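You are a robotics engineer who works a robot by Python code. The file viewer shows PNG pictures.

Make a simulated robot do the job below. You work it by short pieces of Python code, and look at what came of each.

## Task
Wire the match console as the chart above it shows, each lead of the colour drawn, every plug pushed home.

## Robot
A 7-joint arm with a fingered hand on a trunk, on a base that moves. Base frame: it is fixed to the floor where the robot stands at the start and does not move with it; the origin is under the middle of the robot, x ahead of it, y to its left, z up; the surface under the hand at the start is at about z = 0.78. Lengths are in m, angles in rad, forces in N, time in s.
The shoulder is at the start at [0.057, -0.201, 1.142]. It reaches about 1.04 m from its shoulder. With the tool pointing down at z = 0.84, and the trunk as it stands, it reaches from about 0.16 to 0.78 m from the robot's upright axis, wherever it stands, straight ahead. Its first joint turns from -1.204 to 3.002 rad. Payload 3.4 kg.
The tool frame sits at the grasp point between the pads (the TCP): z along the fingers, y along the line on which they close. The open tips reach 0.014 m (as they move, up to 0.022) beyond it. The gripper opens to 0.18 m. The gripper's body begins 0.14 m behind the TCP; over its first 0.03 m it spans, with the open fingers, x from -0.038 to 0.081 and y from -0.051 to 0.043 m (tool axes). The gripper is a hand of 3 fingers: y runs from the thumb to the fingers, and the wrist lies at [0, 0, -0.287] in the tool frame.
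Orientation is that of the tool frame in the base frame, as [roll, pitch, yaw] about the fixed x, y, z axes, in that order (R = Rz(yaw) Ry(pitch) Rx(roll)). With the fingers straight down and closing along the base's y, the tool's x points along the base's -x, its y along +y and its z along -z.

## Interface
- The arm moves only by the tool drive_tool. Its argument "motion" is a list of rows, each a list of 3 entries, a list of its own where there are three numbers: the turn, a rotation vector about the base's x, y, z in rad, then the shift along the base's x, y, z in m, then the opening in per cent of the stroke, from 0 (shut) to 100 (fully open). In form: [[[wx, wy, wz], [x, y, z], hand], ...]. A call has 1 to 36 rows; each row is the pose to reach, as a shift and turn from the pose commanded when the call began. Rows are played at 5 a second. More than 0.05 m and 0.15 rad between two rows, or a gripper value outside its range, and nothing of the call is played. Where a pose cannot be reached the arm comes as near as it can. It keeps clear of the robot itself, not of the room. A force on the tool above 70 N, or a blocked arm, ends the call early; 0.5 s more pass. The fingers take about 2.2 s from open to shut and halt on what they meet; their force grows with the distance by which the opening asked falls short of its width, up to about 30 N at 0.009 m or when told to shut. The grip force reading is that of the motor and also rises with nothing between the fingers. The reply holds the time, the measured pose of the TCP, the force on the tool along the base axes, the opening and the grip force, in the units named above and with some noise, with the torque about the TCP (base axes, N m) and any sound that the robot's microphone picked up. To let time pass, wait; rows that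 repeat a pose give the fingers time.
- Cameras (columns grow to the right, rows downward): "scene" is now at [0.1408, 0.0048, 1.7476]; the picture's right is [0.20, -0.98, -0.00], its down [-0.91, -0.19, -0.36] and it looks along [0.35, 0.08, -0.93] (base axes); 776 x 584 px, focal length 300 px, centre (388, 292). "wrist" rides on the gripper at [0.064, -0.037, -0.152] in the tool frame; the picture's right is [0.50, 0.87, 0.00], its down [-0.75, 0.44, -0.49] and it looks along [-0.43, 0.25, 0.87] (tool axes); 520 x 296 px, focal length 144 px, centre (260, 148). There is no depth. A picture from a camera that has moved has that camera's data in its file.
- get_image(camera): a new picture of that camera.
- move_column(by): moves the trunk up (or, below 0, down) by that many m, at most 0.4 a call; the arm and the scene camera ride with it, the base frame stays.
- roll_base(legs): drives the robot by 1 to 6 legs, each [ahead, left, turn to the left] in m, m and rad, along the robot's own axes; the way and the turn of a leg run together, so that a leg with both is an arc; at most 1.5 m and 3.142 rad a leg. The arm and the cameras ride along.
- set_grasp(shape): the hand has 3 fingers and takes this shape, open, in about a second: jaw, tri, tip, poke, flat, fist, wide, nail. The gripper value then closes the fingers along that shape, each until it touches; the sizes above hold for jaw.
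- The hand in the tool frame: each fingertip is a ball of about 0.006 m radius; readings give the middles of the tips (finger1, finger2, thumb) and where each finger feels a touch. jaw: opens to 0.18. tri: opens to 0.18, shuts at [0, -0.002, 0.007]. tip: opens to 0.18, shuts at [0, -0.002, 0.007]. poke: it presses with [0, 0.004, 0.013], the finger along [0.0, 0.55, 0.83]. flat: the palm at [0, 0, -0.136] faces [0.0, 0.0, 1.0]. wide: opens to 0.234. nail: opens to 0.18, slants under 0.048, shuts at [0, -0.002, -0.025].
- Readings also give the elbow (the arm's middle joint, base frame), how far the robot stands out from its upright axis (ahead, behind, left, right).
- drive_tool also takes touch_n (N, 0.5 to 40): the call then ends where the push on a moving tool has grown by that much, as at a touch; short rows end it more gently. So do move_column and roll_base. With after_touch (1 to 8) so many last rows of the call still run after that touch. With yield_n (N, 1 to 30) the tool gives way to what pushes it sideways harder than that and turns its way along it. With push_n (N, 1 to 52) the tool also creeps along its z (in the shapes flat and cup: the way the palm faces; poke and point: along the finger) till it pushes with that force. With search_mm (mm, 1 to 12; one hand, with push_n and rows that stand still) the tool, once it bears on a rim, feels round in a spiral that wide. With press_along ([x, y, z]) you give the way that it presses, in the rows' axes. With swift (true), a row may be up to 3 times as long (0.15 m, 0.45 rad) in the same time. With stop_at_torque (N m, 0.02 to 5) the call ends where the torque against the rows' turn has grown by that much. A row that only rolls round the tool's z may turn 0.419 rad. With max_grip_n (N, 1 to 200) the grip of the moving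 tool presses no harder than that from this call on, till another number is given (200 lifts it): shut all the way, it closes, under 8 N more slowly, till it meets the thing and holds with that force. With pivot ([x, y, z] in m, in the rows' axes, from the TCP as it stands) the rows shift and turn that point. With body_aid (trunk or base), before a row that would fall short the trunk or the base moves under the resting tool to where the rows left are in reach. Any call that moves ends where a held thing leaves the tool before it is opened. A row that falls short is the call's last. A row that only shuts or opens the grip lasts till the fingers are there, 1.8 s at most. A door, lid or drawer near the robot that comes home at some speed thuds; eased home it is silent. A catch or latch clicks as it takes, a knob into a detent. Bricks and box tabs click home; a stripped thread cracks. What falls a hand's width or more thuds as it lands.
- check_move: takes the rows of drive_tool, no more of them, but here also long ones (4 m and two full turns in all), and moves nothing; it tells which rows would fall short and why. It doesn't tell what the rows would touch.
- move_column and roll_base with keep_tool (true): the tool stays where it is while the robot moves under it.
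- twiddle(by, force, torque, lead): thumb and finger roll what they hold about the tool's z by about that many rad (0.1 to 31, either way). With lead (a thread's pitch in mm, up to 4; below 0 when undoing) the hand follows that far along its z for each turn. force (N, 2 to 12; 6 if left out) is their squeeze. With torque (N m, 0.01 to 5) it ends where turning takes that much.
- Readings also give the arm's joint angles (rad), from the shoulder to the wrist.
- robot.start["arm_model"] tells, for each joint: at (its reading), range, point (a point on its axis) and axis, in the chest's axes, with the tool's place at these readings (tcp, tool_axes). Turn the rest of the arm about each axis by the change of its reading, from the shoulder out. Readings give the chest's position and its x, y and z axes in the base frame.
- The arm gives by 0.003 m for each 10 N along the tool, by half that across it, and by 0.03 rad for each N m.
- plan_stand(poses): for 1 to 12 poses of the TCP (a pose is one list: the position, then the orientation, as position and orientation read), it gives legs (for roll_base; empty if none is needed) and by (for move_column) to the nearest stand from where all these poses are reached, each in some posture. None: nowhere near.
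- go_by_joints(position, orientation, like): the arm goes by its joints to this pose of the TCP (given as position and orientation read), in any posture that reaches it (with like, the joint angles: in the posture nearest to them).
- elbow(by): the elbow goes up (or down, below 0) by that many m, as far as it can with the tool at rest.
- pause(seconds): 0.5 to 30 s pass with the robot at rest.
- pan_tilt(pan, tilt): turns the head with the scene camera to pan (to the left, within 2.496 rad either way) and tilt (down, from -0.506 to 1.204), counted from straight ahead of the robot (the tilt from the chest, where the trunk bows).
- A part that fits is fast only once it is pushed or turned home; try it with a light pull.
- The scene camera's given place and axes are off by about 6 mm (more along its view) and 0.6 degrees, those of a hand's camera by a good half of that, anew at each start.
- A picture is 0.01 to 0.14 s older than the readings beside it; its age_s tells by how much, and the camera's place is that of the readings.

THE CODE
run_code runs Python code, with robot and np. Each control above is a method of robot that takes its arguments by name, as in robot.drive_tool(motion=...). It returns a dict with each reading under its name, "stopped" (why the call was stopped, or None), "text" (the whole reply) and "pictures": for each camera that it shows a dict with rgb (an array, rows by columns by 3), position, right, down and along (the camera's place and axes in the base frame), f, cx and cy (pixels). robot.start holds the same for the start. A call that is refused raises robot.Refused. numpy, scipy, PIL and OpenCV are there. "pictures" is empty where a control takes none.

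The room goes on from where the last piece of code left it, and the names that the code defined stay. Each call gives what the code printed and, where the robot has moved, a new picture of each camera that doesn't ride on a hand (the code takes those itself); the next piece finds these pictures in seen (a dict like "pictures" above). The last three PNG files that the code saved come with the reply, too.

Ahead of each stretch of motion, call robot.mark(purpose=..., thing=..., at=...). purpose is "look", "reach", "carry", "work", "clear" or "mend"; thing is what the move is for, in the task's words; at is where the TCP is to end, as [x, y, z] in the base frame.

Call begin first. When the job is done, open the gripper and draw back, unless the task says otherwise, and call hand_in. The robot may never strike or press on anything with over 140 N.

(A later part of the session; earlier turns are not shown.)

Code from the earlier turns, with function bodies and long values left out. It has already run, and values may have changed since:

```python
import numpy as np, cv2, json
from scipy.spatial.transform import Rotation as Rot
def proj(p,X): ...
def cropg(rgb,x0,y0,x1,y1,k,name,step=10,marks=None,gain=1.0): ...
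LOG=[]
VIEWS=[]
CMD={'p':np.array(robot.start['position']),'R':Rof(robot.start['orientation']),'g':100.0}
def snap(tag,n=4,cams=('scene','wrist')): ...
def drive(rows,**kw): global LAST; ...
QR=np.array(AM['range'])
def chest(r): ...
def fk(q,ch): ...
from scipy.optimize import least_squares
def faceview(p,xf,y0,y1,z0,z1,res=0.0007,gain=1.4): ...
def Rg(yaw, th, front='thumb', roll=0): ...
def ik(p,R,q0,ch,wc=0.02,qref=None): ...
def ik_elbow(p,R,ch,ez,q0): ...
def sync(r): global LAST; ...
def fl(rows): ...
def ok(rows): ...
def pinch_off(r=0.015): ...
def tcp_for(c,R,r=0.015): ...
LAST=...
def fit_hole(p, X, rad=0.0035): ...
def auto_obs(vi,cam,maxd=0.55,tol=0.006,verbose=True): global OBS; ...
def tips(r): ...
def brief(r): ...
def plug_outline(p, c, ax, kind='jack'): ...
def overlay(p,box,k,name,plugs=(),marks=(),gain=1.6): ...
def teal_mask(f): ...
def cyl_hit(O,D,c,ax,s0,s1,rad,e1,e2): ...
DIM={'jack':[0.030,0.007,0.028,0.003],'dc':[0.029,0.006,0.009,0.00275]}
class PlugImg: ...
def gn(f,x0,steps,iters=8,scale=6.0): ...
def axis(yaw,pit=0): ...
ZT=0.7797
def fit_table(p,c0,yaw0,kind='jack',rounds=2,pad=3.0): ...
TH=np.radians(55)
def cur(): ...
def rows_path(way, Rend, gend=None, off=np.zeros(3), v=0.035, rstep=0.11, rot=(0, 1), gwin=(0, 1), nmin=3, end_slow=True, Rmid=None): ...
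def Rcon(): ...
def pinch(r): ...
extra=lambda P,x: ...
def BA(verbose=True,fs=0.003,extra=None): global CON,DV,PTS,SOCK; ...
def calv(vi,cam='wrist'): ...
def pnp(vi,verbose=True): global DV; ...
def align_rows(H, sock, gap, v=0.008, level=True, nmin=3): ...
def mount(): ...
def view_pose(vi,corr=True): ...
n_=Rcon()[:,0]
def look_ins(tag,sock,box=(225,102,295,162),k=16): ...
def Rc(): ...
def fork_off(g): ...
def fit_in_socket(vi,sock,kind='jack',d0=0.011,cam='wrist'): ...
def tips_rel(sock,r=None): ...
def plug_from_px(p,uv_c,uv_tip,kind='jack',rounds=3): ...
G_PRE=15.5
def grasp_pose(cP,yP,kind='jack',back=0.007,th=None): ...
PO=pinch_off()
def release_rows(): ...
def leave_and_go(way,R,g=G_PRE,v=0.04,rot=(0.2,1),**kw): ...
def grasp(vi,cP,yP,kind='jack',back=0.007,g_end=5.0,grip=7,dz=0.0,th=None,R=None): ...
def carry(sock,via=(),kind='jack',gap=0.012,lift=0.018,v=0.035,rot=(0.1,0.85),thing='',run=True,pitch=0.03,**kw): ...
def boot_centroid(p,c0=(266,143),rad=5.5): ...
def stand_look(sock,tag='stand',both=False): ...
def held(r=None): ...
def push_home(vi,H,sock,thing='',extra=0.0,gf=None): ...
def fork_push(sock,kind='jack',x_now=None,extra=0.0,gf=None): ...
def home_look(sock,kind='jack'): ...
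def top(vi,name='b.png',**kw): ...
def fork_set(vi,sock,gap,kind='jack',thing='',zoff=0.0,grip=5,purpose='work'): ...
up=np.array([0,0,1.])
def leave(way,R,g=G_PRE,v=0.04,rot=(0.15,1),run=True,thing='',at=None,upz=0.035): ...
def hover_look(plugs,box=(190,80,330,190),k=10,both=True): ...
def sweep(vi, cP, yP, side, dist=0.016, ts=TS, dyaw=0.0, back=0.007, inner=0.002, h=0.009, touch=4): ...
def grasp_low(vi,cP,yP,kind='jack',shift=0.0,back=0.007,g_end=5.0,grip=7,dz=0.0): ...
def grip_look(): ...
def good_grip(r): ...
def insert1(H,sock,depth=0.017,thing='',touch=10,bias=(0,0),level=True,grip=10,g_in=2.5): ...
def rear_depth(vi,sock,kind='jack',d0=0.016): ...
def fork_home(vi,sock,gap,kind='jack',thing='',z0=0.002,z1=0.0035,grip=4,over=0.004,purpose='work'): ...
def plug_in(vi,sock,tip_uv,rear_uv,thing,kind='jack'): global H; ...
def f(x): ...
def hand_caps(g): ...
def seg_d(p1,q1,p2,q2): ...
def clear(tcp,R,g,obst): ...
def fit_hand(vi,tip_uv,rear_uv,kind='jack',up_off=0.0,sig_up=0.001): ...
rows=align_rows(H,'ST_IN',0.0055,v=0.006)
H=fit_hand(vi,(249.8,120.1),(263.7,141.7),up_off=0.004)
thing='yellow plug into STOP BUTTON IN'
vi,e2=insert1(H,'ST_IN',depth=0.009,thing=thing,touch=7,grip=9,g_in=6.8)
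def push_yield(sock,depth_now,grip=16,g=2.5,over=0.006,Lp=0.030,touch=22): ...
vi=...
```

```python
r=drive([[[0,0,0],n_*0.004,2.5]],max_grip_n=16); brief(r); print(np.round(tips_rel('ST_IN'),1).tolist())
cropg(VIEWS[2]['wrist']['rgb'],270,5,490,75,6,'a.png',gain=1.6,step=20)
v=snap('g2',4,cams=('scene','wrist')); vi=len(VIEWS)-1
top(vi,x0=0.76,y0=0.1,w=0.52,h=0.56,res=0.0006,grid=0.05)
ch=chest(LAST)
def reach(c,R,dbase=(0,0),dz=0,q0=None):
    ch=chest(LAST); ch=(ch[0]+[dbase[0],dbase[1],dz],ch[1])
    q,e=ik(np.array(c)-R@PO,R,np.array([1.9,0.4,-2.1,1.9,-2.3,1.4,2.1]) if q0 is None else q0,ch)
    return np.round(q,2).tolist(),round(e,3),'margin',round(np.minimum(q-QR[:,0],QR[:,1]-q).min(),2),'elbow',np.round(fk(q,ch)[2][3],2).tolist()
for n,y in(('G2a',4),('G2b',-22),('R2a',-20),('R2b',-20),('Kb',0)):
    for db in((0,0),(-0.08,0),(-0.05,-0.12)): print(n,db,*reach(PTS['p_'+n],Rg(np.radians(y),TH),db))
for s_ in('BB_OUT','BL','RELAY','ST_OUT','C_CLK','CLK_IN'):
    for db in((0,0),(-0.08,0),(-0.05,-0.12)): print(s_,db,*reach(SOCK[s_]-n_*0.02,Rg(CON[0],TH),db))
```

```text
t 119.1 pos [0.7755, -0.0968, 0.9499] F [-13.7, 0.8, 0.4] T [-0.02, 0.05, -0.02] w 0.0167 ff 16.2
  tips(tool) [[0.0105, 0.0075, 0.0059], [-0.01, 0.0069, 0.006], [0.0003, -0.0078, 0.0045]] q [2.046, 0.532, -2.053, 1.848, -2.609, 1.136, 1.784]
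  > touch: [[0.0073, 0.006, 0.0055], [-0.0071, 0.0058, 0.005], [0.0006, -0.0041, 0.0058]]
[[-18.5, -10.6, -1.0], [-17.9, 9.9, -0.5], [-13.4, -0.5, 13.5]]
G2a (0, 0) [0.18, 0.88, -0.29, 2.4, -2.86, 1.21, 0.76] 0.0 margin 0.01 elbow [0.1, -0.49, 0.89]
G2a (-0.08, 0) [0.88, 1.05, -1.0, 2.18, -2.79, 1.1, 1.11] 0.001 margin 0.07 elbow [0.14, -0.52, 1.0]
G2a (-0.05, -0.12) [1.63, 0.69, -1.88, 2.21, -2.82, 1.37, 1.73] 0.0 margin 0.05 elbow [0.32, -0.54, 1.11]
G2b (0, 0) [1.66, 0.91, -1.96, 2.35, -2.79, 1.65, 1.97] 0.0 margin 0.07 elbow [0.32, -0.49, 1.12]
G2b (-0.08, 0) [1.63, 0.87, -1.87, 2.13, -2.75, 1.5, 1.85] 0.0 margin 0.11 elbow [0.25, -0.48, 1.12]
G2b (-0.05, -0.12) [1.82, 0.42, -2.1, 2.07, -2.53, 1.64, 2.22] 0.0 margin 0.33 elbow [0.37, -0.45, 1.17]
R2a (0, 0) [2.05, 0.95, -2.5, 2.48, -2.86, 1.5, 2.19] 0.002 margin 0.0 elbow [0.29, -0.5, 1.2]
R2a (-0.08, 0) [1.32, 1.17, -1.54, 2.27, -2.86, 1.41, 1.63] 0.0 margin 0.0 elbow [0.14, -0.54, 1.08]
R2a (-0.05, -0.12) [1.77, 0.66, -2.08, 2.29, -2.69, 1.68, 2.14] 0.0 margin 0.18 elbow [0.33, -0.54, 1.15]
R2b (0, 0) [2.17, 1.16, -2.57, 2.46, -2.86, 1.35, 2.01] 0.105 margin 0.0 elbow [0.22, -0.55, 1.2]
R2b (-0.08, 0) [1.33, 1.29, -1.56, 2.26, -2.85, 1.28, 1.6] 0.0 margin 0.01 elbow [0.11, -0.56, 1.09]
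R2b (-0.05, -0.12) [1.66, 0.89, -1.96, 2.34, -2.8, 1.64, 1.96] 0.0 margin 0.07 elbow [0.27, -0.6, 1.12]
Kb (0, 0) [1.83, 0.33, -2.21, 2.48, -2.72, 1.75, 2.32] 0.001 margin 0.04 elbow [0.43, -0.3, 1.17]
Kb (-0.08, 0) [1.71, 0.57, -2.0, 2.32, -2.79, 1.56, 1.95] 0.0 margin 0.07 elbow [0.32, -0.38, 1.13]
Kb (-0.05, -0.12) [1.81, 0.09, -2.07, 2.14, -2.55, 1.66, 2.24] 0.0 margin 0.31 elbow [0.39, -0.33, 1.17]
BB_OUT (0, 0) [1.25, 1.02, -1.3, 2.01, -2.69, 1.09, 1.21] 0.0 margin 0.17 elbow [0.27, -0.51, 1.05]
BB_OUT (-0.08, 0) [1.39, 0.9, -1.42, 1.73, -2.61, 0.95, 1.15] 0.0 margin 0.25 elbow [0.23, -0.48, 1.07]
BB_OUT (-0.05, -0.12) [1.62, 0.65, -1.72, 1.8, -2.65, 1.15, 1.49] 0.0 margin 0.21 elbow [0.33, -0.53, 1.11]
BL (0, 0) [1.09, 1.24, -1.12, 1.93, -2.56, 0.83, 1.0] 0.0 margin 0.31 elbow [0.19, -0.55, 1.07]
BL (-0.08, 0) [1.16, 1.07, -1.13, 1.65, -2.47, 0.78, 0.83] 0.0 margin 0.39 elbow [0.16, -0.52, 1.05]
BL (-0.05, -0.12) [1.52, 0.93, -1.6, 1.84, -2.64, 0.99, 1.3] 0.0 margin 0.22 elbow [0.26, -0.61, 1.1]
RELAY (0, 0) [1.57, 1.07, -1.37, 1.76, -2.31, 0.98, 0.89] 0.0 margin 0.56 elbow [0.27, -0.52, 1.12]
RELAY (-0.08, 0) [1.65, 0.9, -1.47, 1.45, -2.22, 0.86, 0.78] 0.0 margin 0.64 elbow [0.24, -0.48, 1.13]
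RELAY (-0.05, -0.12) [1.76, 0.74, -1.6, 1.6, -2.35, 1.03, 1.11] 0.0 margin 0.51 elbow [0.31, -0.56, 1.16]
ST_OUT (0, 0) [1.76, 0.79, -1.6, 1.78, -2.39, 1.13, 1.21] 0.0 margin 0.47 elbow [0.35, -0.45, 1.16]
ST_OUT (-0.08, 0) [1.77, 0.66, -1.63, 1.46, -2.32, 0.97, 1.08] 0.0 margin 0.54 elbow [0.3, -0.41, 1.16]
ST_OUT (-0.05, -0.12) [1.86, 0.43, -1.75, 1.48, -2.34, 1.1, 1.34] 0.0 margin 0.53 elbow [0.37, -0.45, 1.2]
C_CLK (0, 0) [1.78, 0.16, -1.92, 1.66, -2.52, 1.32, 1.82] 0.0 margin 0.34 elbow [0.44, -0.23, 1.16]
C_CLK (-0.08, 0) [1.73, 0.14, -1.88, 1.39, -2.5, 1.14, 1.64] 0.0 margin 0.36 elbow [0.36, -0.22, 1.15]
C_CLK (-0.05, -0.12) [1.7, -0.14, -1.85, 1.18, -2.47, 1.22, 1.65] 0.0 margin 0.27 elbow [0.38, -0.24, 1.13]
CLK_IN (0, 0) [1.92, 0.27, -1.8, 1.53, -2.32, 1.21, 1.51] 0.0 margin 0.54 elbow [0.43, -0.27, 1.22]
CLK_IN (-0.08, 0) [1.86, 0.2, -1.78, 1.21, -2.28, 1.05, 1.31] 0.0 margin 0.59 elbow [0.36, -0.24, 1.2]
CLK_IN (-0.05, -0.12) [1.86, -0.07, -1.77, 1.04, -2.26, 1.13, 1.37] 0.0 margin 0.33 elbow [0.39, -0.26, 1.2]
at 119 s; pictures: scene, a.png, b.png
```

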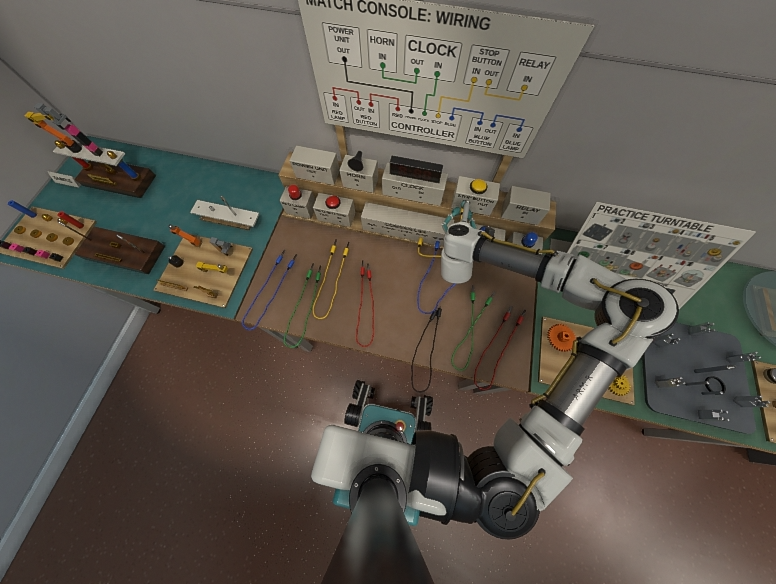

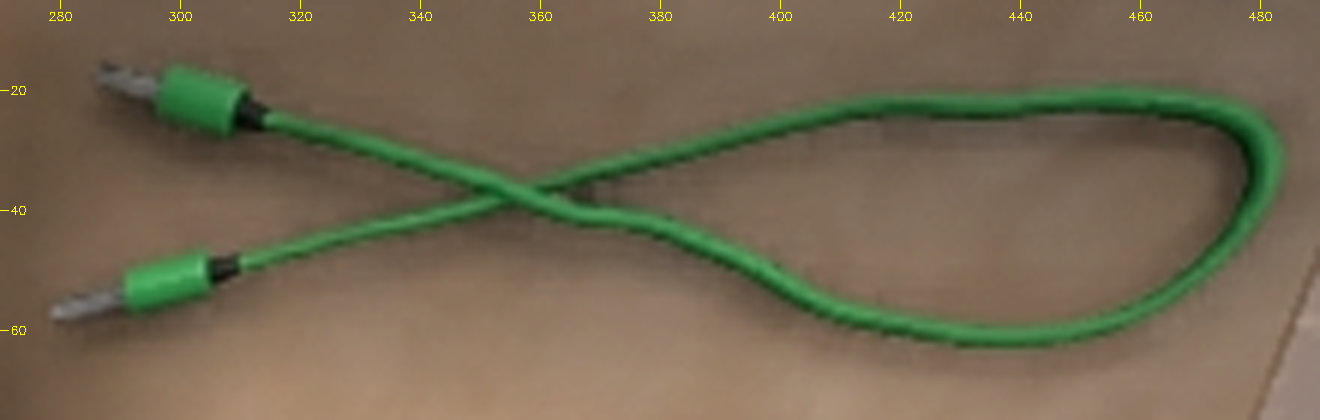

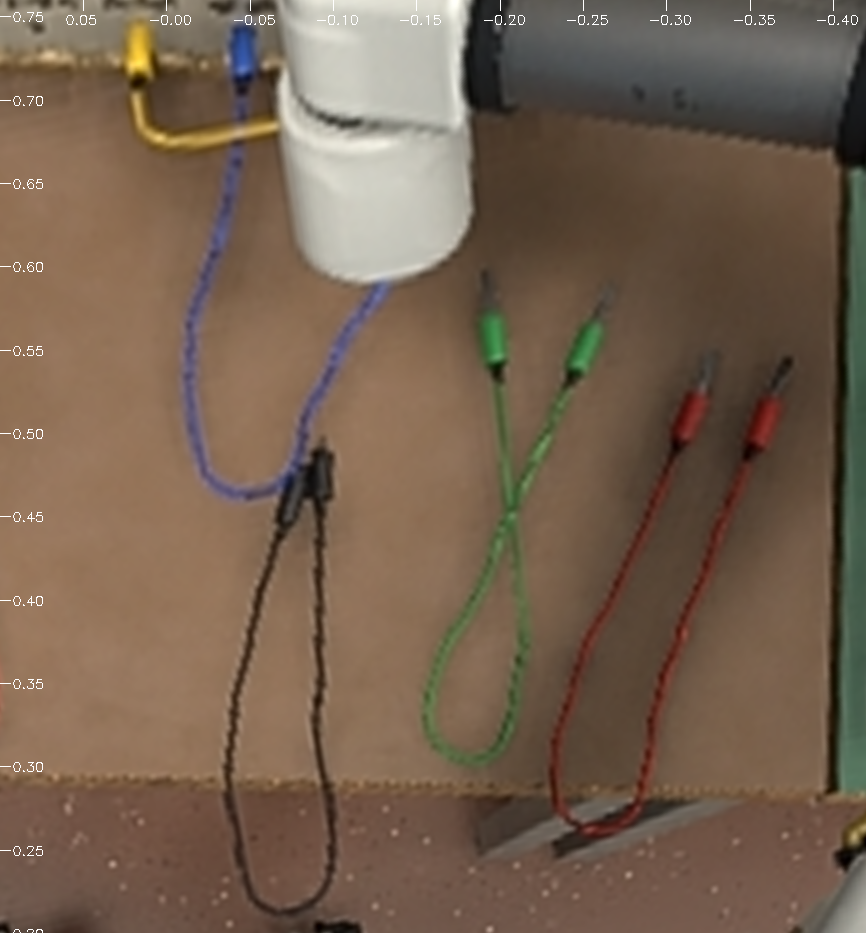

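```python
def roll(legs,**kw):
    r=robot.roll_base(legs=[[float(a) for a in l] for l in legs],**kw); sync(r); brief(r); print('  base',r['robot x, y, heading']); return r
def go(way,R,g=None,v=0.04,rot=(0,1),gwin=(0,1),off=None,**kw):
    rows=rows_path(way,R,g,off=PO if off is None else off,v=v,rot=rot,gwin=gwin)
    if not ok(rows): return None
    r=drive(rows,**kw); brief(r); return r
cP,yP=PTS['p_G2b'].copy(),np.radians(-22); c,Rt=grasp_pose(cP,yP)
r=leave([[0.68,-0.105,0.985],[0.60,-0.125,0.965]],Rg(np.radians(-12),TH),thing='green lead, first plug',at=c,upz=0.028)
if r:
    r=roll([[-0.05,-0.12,0]])
    r=go([c+[0,0,0.07],c+[0,0,0.026]],Rt,G_PRE,rot=(0,0.7))
    if r: vi,out=hover_look([(cP,yP),(PTS['p_G2a'],np.radians(4))],box=(190,80,350,220),k=8)
```

```text
t 121.5 pos [0.5977, -0.1251, 0.9733] F [0.1, 0.6, 0.7] T [0.0, 0.0, -0.03] w 0.026 ff 0.2
  tips(tool) [[0.017, 0.0103, 0.0071], [-0.0169, 0.0097, 0.0068], [-0.0005, -0.0195, 0.0077]] q [2.203, 0.602, -1.972, 2.251, -2.246, 1.513, 1.929]
t 123.3 pos [0.5481, -0.2483, 0.9729] F [-0.1, -0.2, -0.1] T [0.01, -0.02, 0.0] w 0.0265 ff 0.1
  tips(tool) [[0.0177, 0.0095, 0.0066], [-0.0169, 0.0097, 0.0068], [-0.0005, -0.0195, 0.0077]] q [2.204, 0.602, -1.972, 2.251, -2.246, 1.511, 1.927]
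  base [-0.048, -0.119, -0.002]
t 125.6 pos [0.5434, -0.2451, 0.8248] F [-0.9, -0.8, 0.3] T [0.03, 0.01, -0.02] w 0.0265 ff 0.1
  tips(tool) [[0.0177, 0.0095, 0.0066], [-0.0169, 0.0097, 0.0068], [-0.0005, -0.0195, 0.0077]] q [1.876, 0.398, -2.089, 2.108, -2.464, 1.66, 2.234]
50 wrist {'BL': [1.2, 0.9], 'CLK_OUT': [-1.6, 0.1], 'CLK_IN': [-1.2, -0.0], 'ST_OUT': [-0.0, 0.1], 'RELAY': [1.3, 0.1]}
pnp [ 1.7196 -0.1897 -1.5703 -0.2767 -0.1594 -0.1929]
[ 0.5493 -0.25    0.7867] -23.007661476003648 4.571410527489194
[ 0.5543 -0.1962  0.7867] 7.306007228653869 10.518664622567835
at 126 s; pictures: scene, a.png
```

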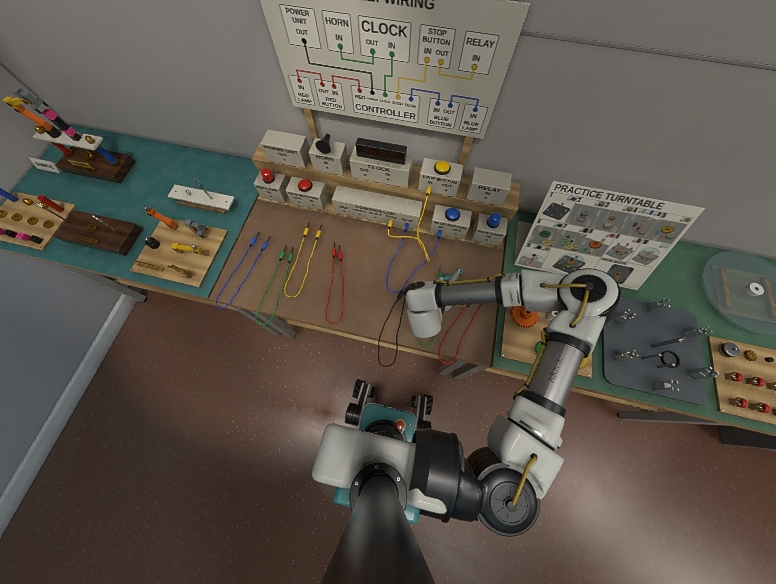

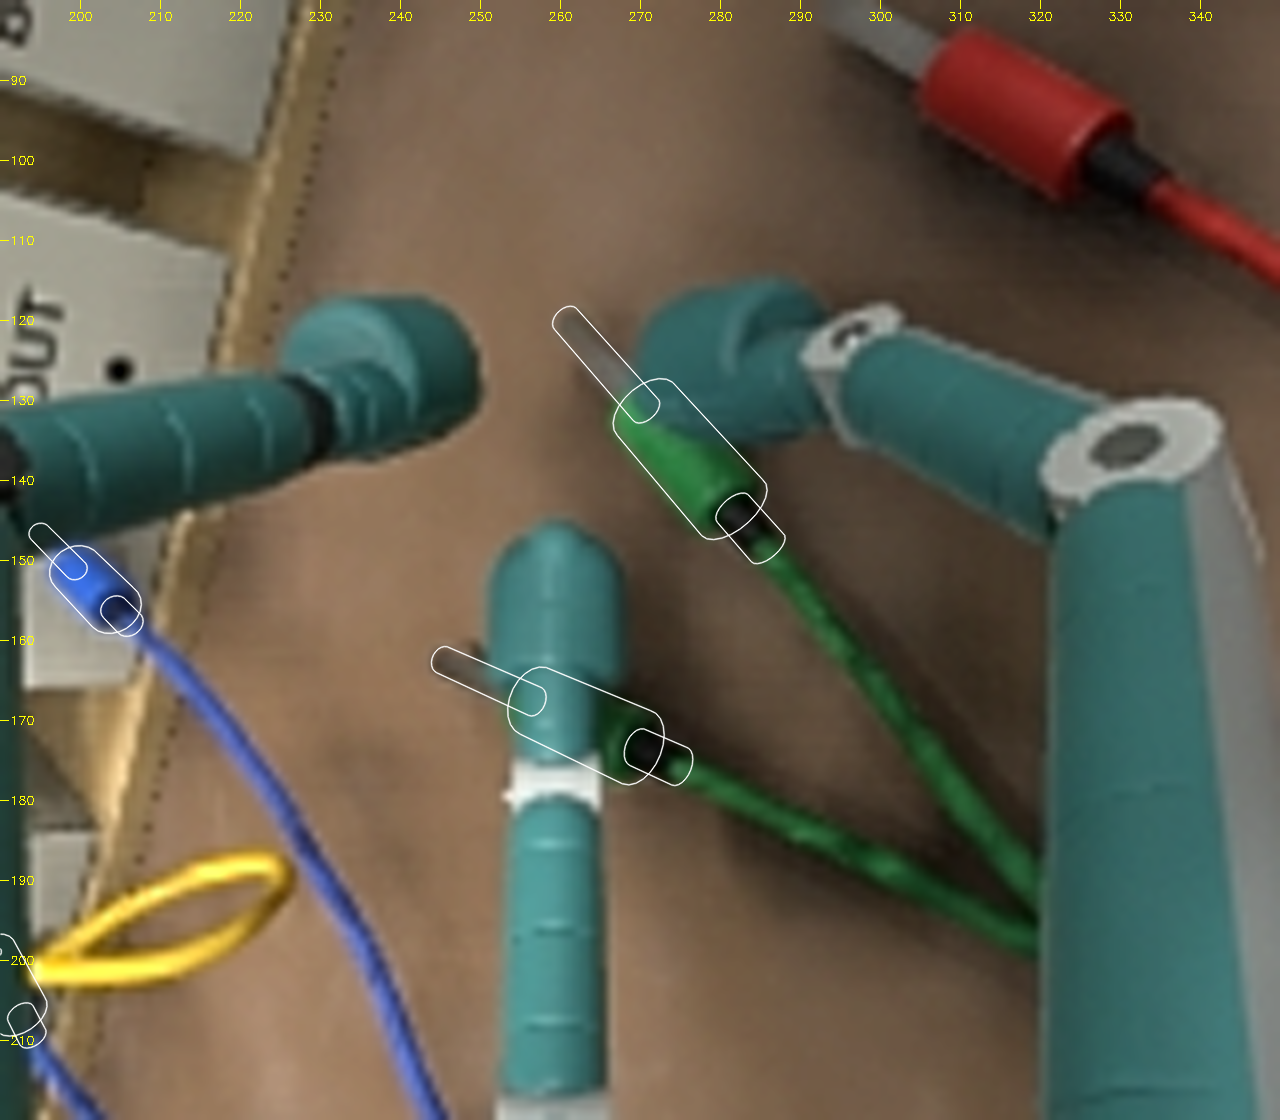

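```python
def grasp(vi,cP,yP,kind='jack',back=0.007,g_end=7.5,grip=6.5,dz=-0.0005,shift=0.0,dyaw=0.0):
    c,Rt=grasp_pose(cP,yP,kind,back); Rt=Rg(yP+dyaw,TH); c[2]+=dz; pt,Rv=view_pose(vi); l=np.cross(up,axis(yP))
    w=Rot.from_matrix(Rt@Rv.T).as_rotvec(); d=(c-Rt@PO)-pt; g0=CMD['g']
    s0=l*np.clip(shift,-0.003,0.003); s1=l*shift; hxy=d*[1,1,0]+s0; h=-d[2]; n=max(3,int(np.ceil((h-0.003)/0.008)),int(np.ceil(np.linalg.norm(w)/0.08)))
    rows=[]
    for i in range(1,n+1):
        s=min(1,i/max(1,n-1)) if n>3 else min(1,i/1.5); zz=(h-0.003)*(1-(1-i/n)**1.5)
        rows.append([w*s,hxy*s-up*zz,g0])
    if abs(shift)>0.003: rows[-1][1]=rows[-1][1]+up*0.001; rows.append([w,d+s1+up*0.003,g0])
    rows+=[[w,d+s1+up*0.001,12.5],[w,d+s1,10.0],[w,d+s1,g_end],[w,d+s1,g_end]]
    if not ok(rows): return None
    r=drive(rows,max_grip_n=grip); brief(r); print(' tips z',np.round((tips(r)[:,2]-ZT)*1000,1)); return r
def good_grip(r):
    t=r.get('touch'); f=np.array(r['fingertips'])
    if t is None or t[0] is None or t[1] is None: return False
    t=np.array(t[:2]); drop=np.mean((t-f[:2])@np.array([0,np.sin(TH),np.cos(TH)]))
    print('  span %.4f contact below tip centre %.4f'%(f[0,0]-f[1,0],drop))
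    return 0.0195<f[0,0]-f[1,0]<0.0255 and drop<0.0016 and r['finger_force']>3.5 and abs(r['force'][2])<3.5
def carry(sock,via=(),kind='jack',gap=0.012,lift=0.018,v=0.035,rot=(0.1,0.85),thing='',pitch=0.02,**kw):
    L,Rb,Lp,Rp=DIM[kind]; Rt=Rg(CON[0],TH+pitch); goal=SOCK[sock]-n_*(0.021+Lp+gap)+[0,0,0.001]
    off=pinch(LAST); p0,R0=cur(); c0=p0+R0@off
    way=([c0+[0,0,lift]] if lift else [])+list(via)+[goal-n_*0.012+[0,0,0.004],goal]
    rows=rows_path(way,Rt,off=off,v=v,rot=rot); print('rows',len(rows))
    if not ok(rows): return None
    robot.mark(purpose='carry',thing=thing,at=list(map(float,goal-Rt@off)))
    return play(rows,**kw)
def play(rows,**kw):
    # play rows; go on after a 'left the tool' notice as long as both side tips still hold the plug
    p0,R0=cur(); absr=[(p0+np.array(d),Rot.from_rotvec(w).as_matrix()@R0,g) for w,d,g in rows]
    for k in range(4):
        r=drive(rows,**kw); brief(r)
        if not(r['stopped'] and 'left the tool' in r['text'] and held(r)): return r
        p1,R1=cur(); j=int(np.argmin([np.linalg.norm(a[0]-p1) for a in absr])); absr=absr[min(j+1,len(absr)-1):]
        rows=[[Rot.from_matrix(R@R1.T).as_rotvec(),p-p1,g] for p,R,g in absr]
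        if np.linalg.norm(rows[0][1])>0.045 or np.linalg.norm(rows[0][0])>0.14: rows=[[rows[0][0]/2,rows[0][1]/2,rows[0][2]]]+rows
    return r
cP,yP,_=out[0]
r=grasp(vi,cP,yP,shift=-0.009,dyaw=np.radians(-2)); grip_look()
if good_grip(r):
    r=carry('C_CLK',via=[[0.53,-0.225,0.90],[0.535,-0.12,0.975],[0.57,0.04,0.94],[0.62,0.078,0.86]],thing='green lead to CONTROLLER CLOCK',v=0.04,lift=0.025)
    if r: vi=stand_look('C_CLK',both=True); top(vi,name='c.png',x0=0.8,y0=0.25,w=0.66,h=0.6,res=0.0006,grid=0.05)
```

```text
t 127.8 pos [0.5376, -0.2542, 0.7955] F [-0.4, -0.1, -0.9] T [0.01, 0.01, 0.0] w 0.0147 ff 6.2
  tips(tool) [[0.011, 0.0035, 0.0061], [-0.0105, 0.0044, 0.0057], [-0.0002, -0.0081, 0.005]] q [1.815, 0.377, -2.114, 2.07, -2.487, 1.689, 2.286]
  > mean force: [-0.09, -0.06, 0.14]
  > touch: [[0.0059, 0.0044, 0.0071], [-0.0062, 0.0039, 0.0055], [0.0003, -0.0031, 0.0086]]
 tips z [ 9.5  8.9 19.6]
  span 0.0215 contact below tip centre 0.0004
rows 17
t 131.8 pos [0.6614, 0.074, 0.8236] F [-0.4, 0.1, -1.0] T [0.0, -0.02, 0.0] w 0.0143 ff 3.4
  tips(tool) [[0.0129, 0.0039, 0.0062], [-0.011, 0.0048, 0.0062], [-0.0002, -0.0081, 0.005]] q [1.766, -0.164, -1.951, 1.328, -2.433, 1.295, 1.822]
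  > touch: [[0.0069, 0.0051, 0.0058], [-0.0073, 0.0046, 0.0059], [0.0, -0.0041, 0.0081]]
52 wrist {'C_RED': [-0.9, 1.5], 'PWR': [-1.5, 1.1], 'HORN': [-0.7, 0.9], 'CLK_OUT': [-0.3, 0.8], 'CLK_IN': [0.0, 0.7]}
pnp [ 0.6778  0.2582 -0.2992 -0.6565  1.6999 -0.4222]
at 132 s; pictures: scene, b.png, a.png, c.png
```

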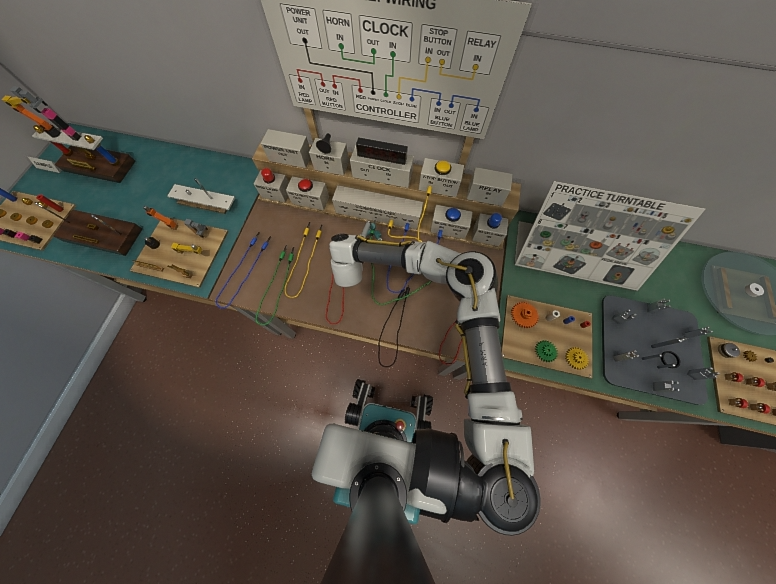

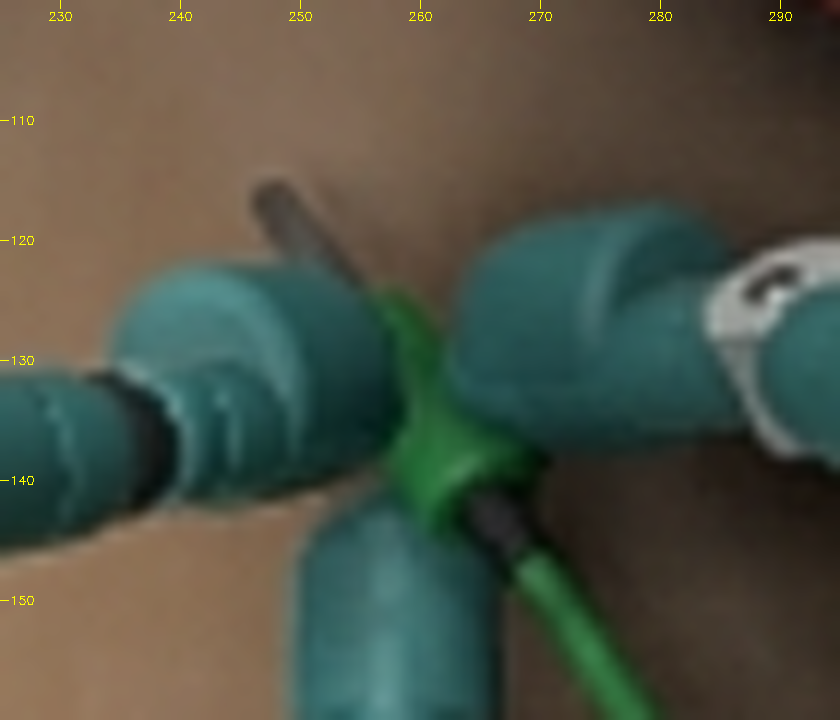

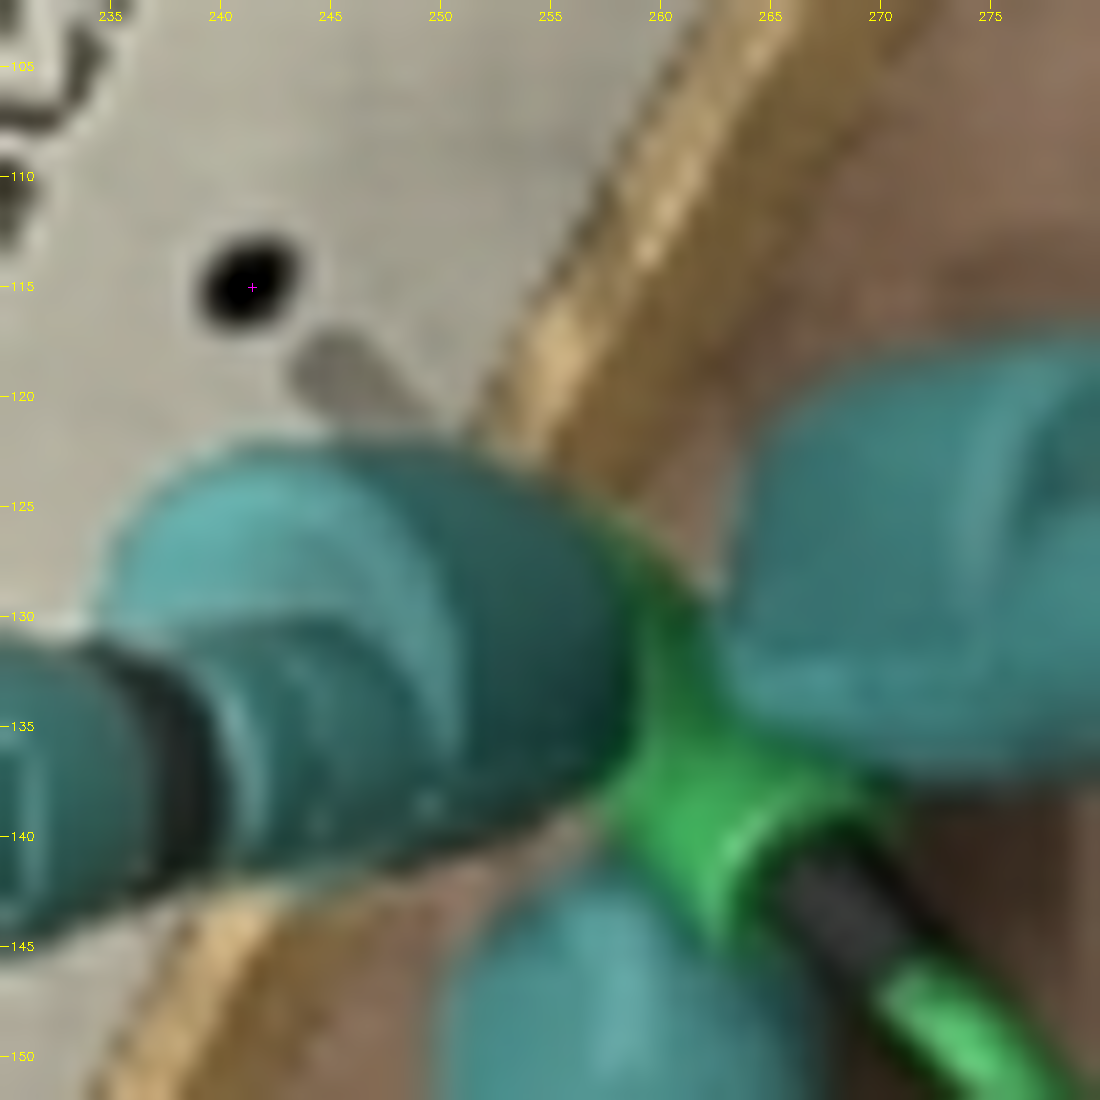

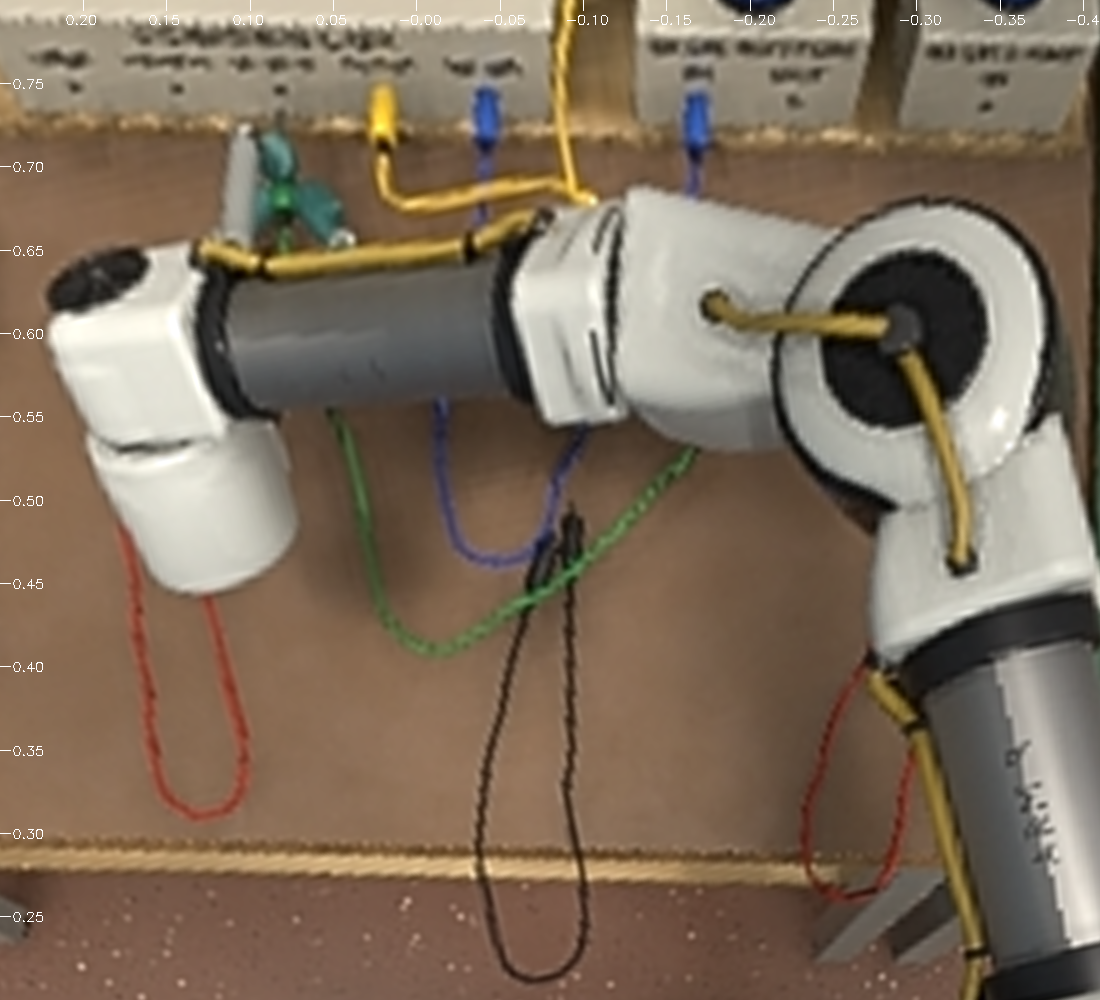

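```python
def tripod_home(vi,sock,depth,kind='jack',thing='',grip=16,zt=-0.005,sfront=0.0215,raise_=0.0015,purpose='work'):
    pt,Rt=view_pose(vi); L,Rb,Lp,Rp=DIM[kind]; k0=Rc().T@(pt+Rt@PO-SOCK[sock])
    if LAST['stopped'] is None: k0[0]+=-0.00045*(np.array(LAST['force'])@n_)
    xg=-(Lp-depth+sfront+0.0005)
    def row(x,s,g,z=zt): return [[0,0,0],Rc()@np.array([x-k0[0],-k0[1]*s,(z-k0[2])*s]),g]
    rows=[row(xg,0.3,12.5),row(xg,1,12.5),row(xg,1,8),row(xg,1,3),row(xg,1,3,zt+raise_)]
    robot.mark(purpose=purpose,thing=thing,at=list(map(float,cur()[0]+row(-sfront,1,0)[1])))
    r=drive(rows,max_grip_n=grip); brief(r); print(np.round(tips_rel(sock),1).tolist())
    if not good_grip(r): print('poor grip'); return False
    snapd=False; d=depth; x0=tips_rel(sock)[:2,0].mean()/1000
    for k in range(3):
        rem=Lp+0.0085-d; m=int(np.ceil(rem/0.004))
        r=drive([[[0,0,0],n_*rem*i/m,3] for i in range(1,m+1)],max_grip_n=grip,yield_n=1,touch_n=24); brief(r); snapd|='snap' in r['text']
        if not(r['stopped'] and 'left the tool' in r['text'] and held(r)): break
        d=depth+tips_rel(sock)[:2,0].mean()/1000-x0
    print(np.round(tips_rel(sock),1).tolist(),'SNAP' if snapd else 'no snap'); return snapd
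def plug_in(vi,sock,tip_uv,rear_uv,thing,kind='jack',up_off=0.0):
    global H
    H=fit_hand(vi,tip_uv,rear_uv,kind=kind,up_off=up_off)
    res=insert1(H,sock,thing=thing,depth=0.0145,touch=8,grip=8,g_in=5)
    if res is None: return vi
    vi,e2=res
    if e2[0]>0.008 and held():
        tripod_home(vi,sock,e2[0]-0.0005,thing=thing); vi=home_look(sock); top(vi)
    else: look_ins('chk',sock)
    return len(VIEWS)-1
vi=plug_in(vi,'C_CLK',(245.2,119.0),(266.8,141.6),'green plug into CONTROLLER CLOCK')
```

```text
yaw-con 2.3 pitch 2.7 pinch from front 0.0197 res [ 0.2  0.2  0.4  0.1 -0.3 -0.  -0.  -0.2  0.1]
tip - socket [-11.5  -1.4   1.7]
t 133.6 pos [0.6763, 0.0802, 0.8272] F [0.1, 0.1, -1.0] T [0.0, 0.02, 0.0] w 0.0125 ff 8.3
  tips(tool) [[0.0106, 0.0038, 0.0068], [-0.0112, 0.0043, 0.0076], [0.0, -0.0075, 0.0049]] q [1.751, -0.18, -1.915, 1.225, -2.377, 1.272, 1.749]
  > touch: [[0.0075, 0.0047, 0.0075], [-0.0067, 0.0043, 0.0069], [0.0001, -0.0032, 0.009]]
  > stopped in row 7: the held thing left the tool; the commanded pose is now the measured one
tip now [1.9 1.9 1.3]
t 135.0 pos [0.6845, 0.0797, 0.8256] F [-8.0, -1.0, 1.4] T [0.0, 0.03, -0.04] w 0.0127 ff 8.2
  tips(tool) [[0.0123, 0.0051, 0.0073], [-0.0104, 0.0051, 0.007], [0.0002, -0.0062, 0.0054]] q [1.744, -0.182, -1.911, 1.19, -2.374, 1.25, 1.719]
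  > touch: [[0.0083, 0.0047, 0.0074], [-0.0054, 0.0045, 0.0072], [0.0001, -0.0023, 0.0079]]
tip now [10.9  2.   1.4]
t 137.2 pos [0.6832, 0.0774, 0.8227] F [-0.5, 0.4, -0.6] T [-0.02, -0.03, 0.01] w 0.0157 ff 12.8
  tips(tool) [[0.0109, 0.0052, 0.0061], [-0.0112, 0.0059, 0.0061], [0.0005, -0.0092, 0.0055]] q [1.744, -0.175, -1.915, 1.208, -2.382, 1.257, 1.735]
  > touch: [[0.0069, 0.0044, 0.0057], [-0.0067, 0.0065, 0.0067], [-0.0002, -0.0064, 0.0082]]
[[-40.8, -10.7, -1.9], [-40.3, 11.4, -2.4], [-32.3, -0.6, 10.0]]
  span 0.0221 contact below tip centre -0.0000
t 139.5 pos [0.7091, 0.0782, 0.8305] F [-5.0, 0.0, 8.0] T [0.03, 0.0, -0.02] w 0.013 ff 0.1
  tips(tool) [[0.0082, -0.0005, 0.0033], [-0.0081, -0.0004, 0.0045], [-0.0002, 0.001, 0.0008]] q [1.73, -0.19, -1.915, 1.122, -2.405, 1.216, 1.703]
[[-13.7, -6.7, 12.2], [-12.0, 9.6, 11.6], [-16.2, 1.8, 12.4]] no snap
fork by picture [-13.6   0.3  10.4]
at 139 s; pictures: scene, a.png, b.png
```

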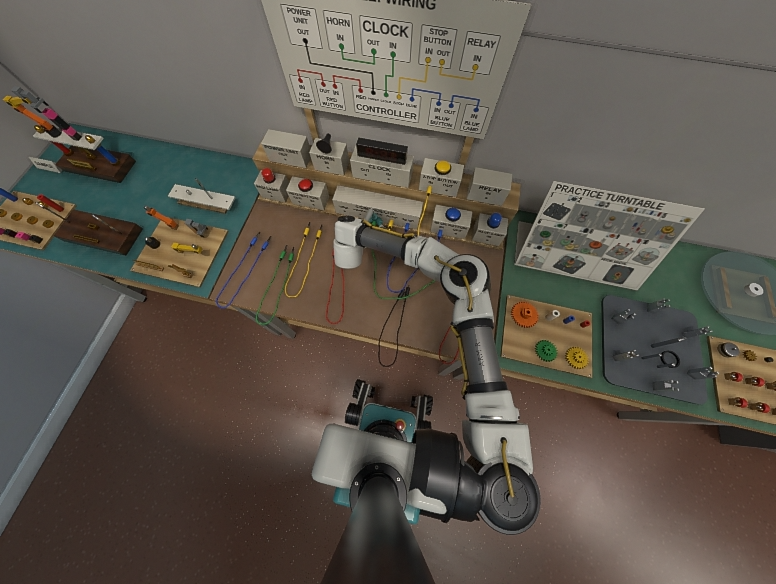

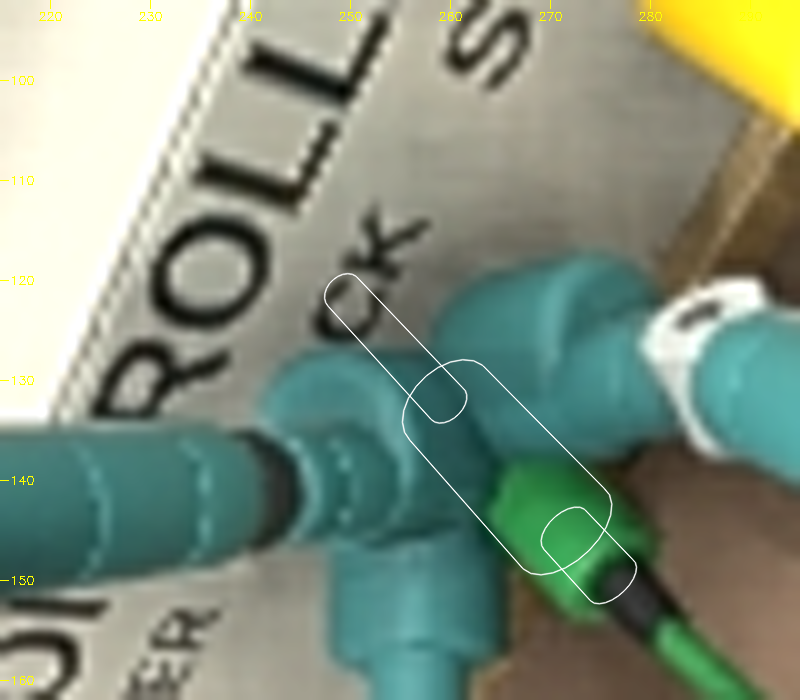

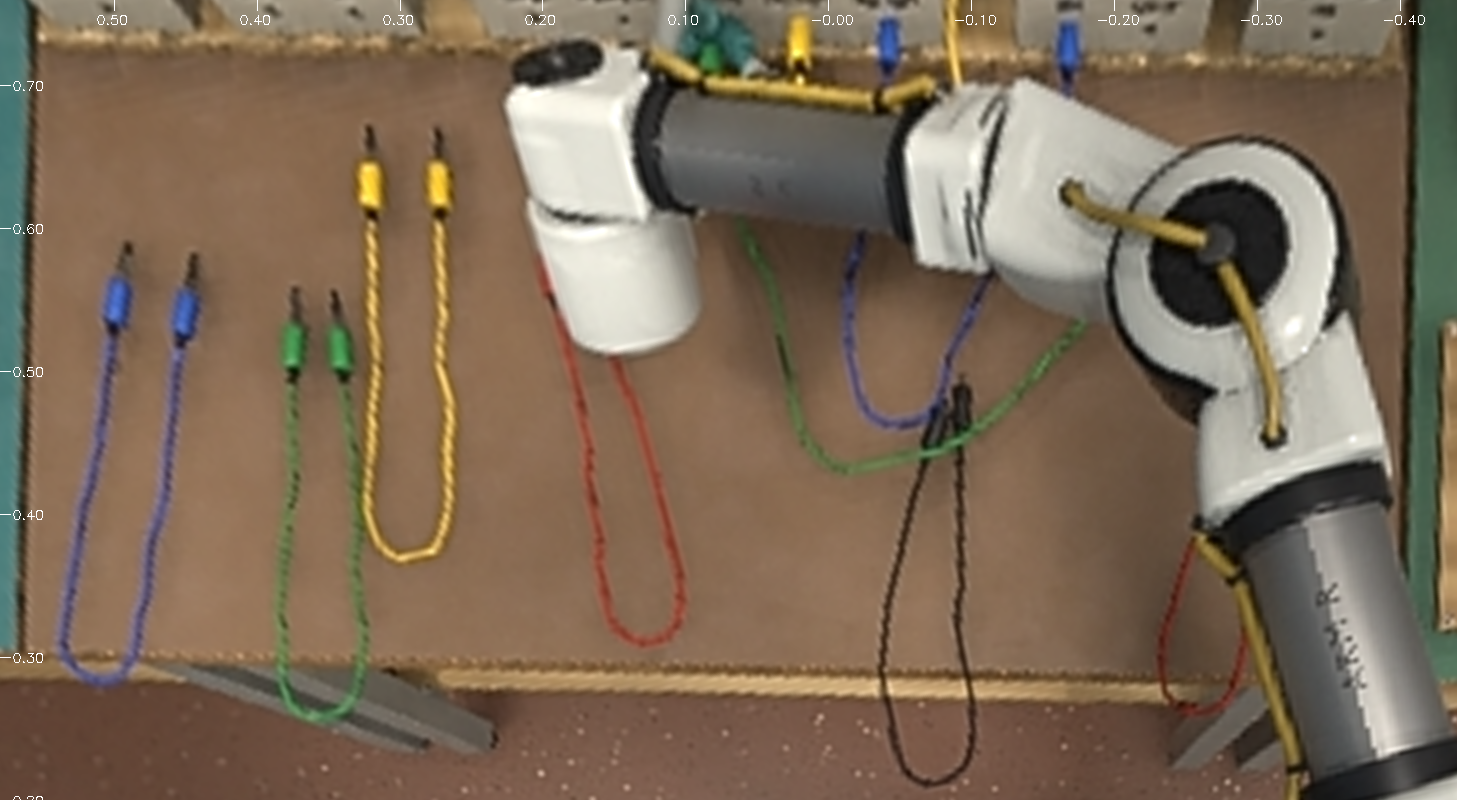

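```python
def fork_home(vi,sock,gap,kind='jack',thing='',z0=0.002,grip=4,over=0.0,purpose='work',rise=0.0,behind=0.008,R=None):
    pt,Rt=view_pose(vi); L=DIM[kind][0]; fo=np.array([0,0.0055,0.0068]); fk0=Rc().T@(pt+Rt@fo-SOCK[sock]); xb=-(gap+L+behind)
    if LAST['stopped'] is None and 'yield_n' not in LOG[-1][1]: fk0[0]+=-0.00045*(np.array(LAST['force'])@n_)
    w=np.zeros(3) if R is None else Rot.from_matrix(R@Rt.T).as_rotvec()
    def row(x,s,g,z=z0): return [w*s,Rc()@np.array([x-fk0[0],-fk0[1]*s,(z-fk0[2])*s])+Rt@fo-Rot.from_rotvec(w*s).as_matrix()@Rt@fo,g]
    n=max(2,int(np.ceil(abs(xb-fk0[0])/0.009)),int(np.ceil(np.linalg.norm(w)/0.1))); x1=fk0[0]-0.003
    rows=[row(x1,0,13)]+[row(x1+(xb-x1)*i/n,i/n,13) for i in range(1,n+1)]+[row(xb,1,6),row(xb,1,0),row(xb+0.002,1,0)]
    robot.mark(purpose=purpose,thing=thing,at=list(map(float,cur()[0]+row(-L-0.005,1,0)[1])))
    r=drive(rows,max_grip_n=grip); brief(r); t=tips_rel(sock); print(np.round(t,1).tolist())
    f=np.array(r['fingertips'])
    if (r['stopped'] and 'left the tool' not in r['text']) or f[0,0]-f[1,0]>0.0200: print('fork not seated'); return False
    xe=-L+0.003+over; x=xb+0.002; x0=t[:2,0].mean()/1000; snapd=False
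    for k in range(4):
        m=max(1,int(np.ceil((xe-x)/0.004)))
        r=drive([[[0,0,0],n_*(xe-x)*i/m,0] for i in range(1,m+1)],max_grip_n=grip,yield_n=1,touch_n=26); brief(r); snapd|='snap' in r['text']
        if not(r['stopped'] and 'left the tool' in r['text']): break
        x=xb+0.002+tips_rel(sock)[:2,0].mean()/1000-x0
    print(np.round(tips_rel(sock),1).tolist(),'SNAP' if snapd else 'no snap'); return snapd
gap=fit_in_socket(vi,'C_CLK',d0=0.008); print(gap)
fork_home(vi,'C_CLK',max(gap,0.008),thing='green plug into CONTROLLER CLOCK',purpose='mend',R=Rg(CON[0],TH)); vi=home_look('C_CLK')
```

```text
0.0115
t 142.2 pos [0.6784, 0.0764, 0.8246] F [-2.5, 0.2, 0.6] T [0.0, 0.01, -0.02] w 0.0111 ff 3.1
  tips(tool) [[0.0087, 0.0044, 0.0067], [-0.0087, 0.0061, 0.0081], [-0.0004, -0.0099, 0.0061]] q [1.747, -0.157, -1.925, 1.26, -2.421, 1.257, 1.754]
  > touch: [[0.0023, 0.0034, 0.0064], [-0.0053, 0.0037, 0.0068], [-0.0003, -0.0062, 0.009]]
[[-44.1, -9.5, 0.4], [-43.7, 7.9, -1.8], [-36.3, -0.5, 12.4]]
t 143.8 pos [0.6915, 0.0773, 0.8274] F [-15.0, 0.5, 1.3] T [0.02, 0.12, -0.04] w 0.0118 ff 4.1
  tips(tool) [[0.008, 0.007, 0.0062], [-0.0082, 0.008, 0.0066], [0.0001, -0.0077, 0.0061]] q [1.737, -0.169, -1.93, 1.213, -2.442, 1.232, 1.742]
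  > touch: [[0.0065, 0.0043, 0.0075], [-0.007, 0.0055, 0.0091], [0.0001, -0.0027, 0.0083]]
  > heard: snap
[[-32.7, -7.7, 1.4], [-32.7, 8.5, 0.3], [-24.5, 0.2, 13.6]] SNAP
fork by picture [-31.7   0.5  -1. ]
at 144 s; pictures: scene, a.png
```

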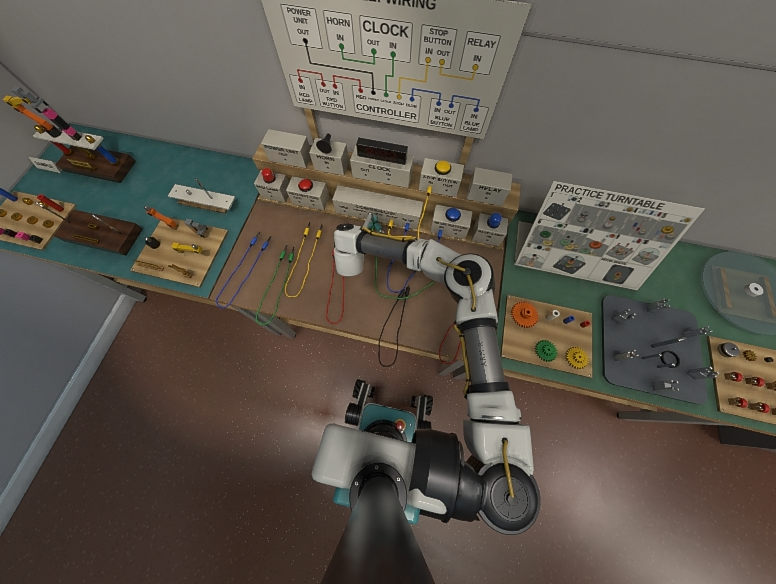

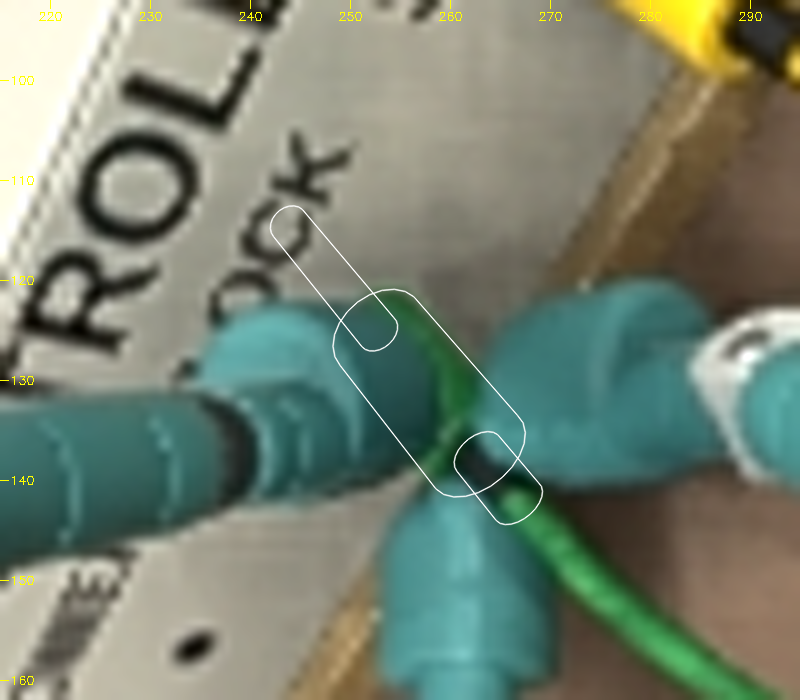

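```python
Rt=Rg(np.radians(-35),TH); est=np.array([0.555,-0.195,0.7867])
r=leave([[0.60,0.04,0.91],[0.53,-0.10,0.925],est+[-0.015,0.01,0.085]],Rt,thing='green lead, second plug',at=est,v=0.042,rot=(0.2,1))
if r:
    v=snap('hov',4); vi=len(VIEWS)-1; pnp(vi); p=calv(vi); cropg(p['rgb'],160,20,460,280,4,'a.png',gain=1.6,step=20); top(vi,x0=0.8,y0=0.25,w=0.66,h=0.6,res=0.0006,grid=0.05)
```

```text
t 147.6 pos [0.5391, -0.1857, 0.8809] F [-0.4, 0.0, -0.3] T [-0.02, 0.0, 0.02] w 0.029 ff 0.0
  tips(tool) [[0.0166, 0.0101, 0.0073], [-0.0171, 0.0107, 0.007], [-0.0001, -0.0199, 0.0077]] q [2.049, 0.105, -2.082, 1.881, -2.061, 1.717, 2.388]
57 wrist {'BL': [1.3, 2.1], 'ST_OUT': [0.3, 1.5], 'RELAY': [1.5, 1.5]}
pnp [ 1.1402 -0.0428 -0.388   0.6365  1.9353  1.155 ]
at 148 s; pictures: scene, a.png, b.png
```

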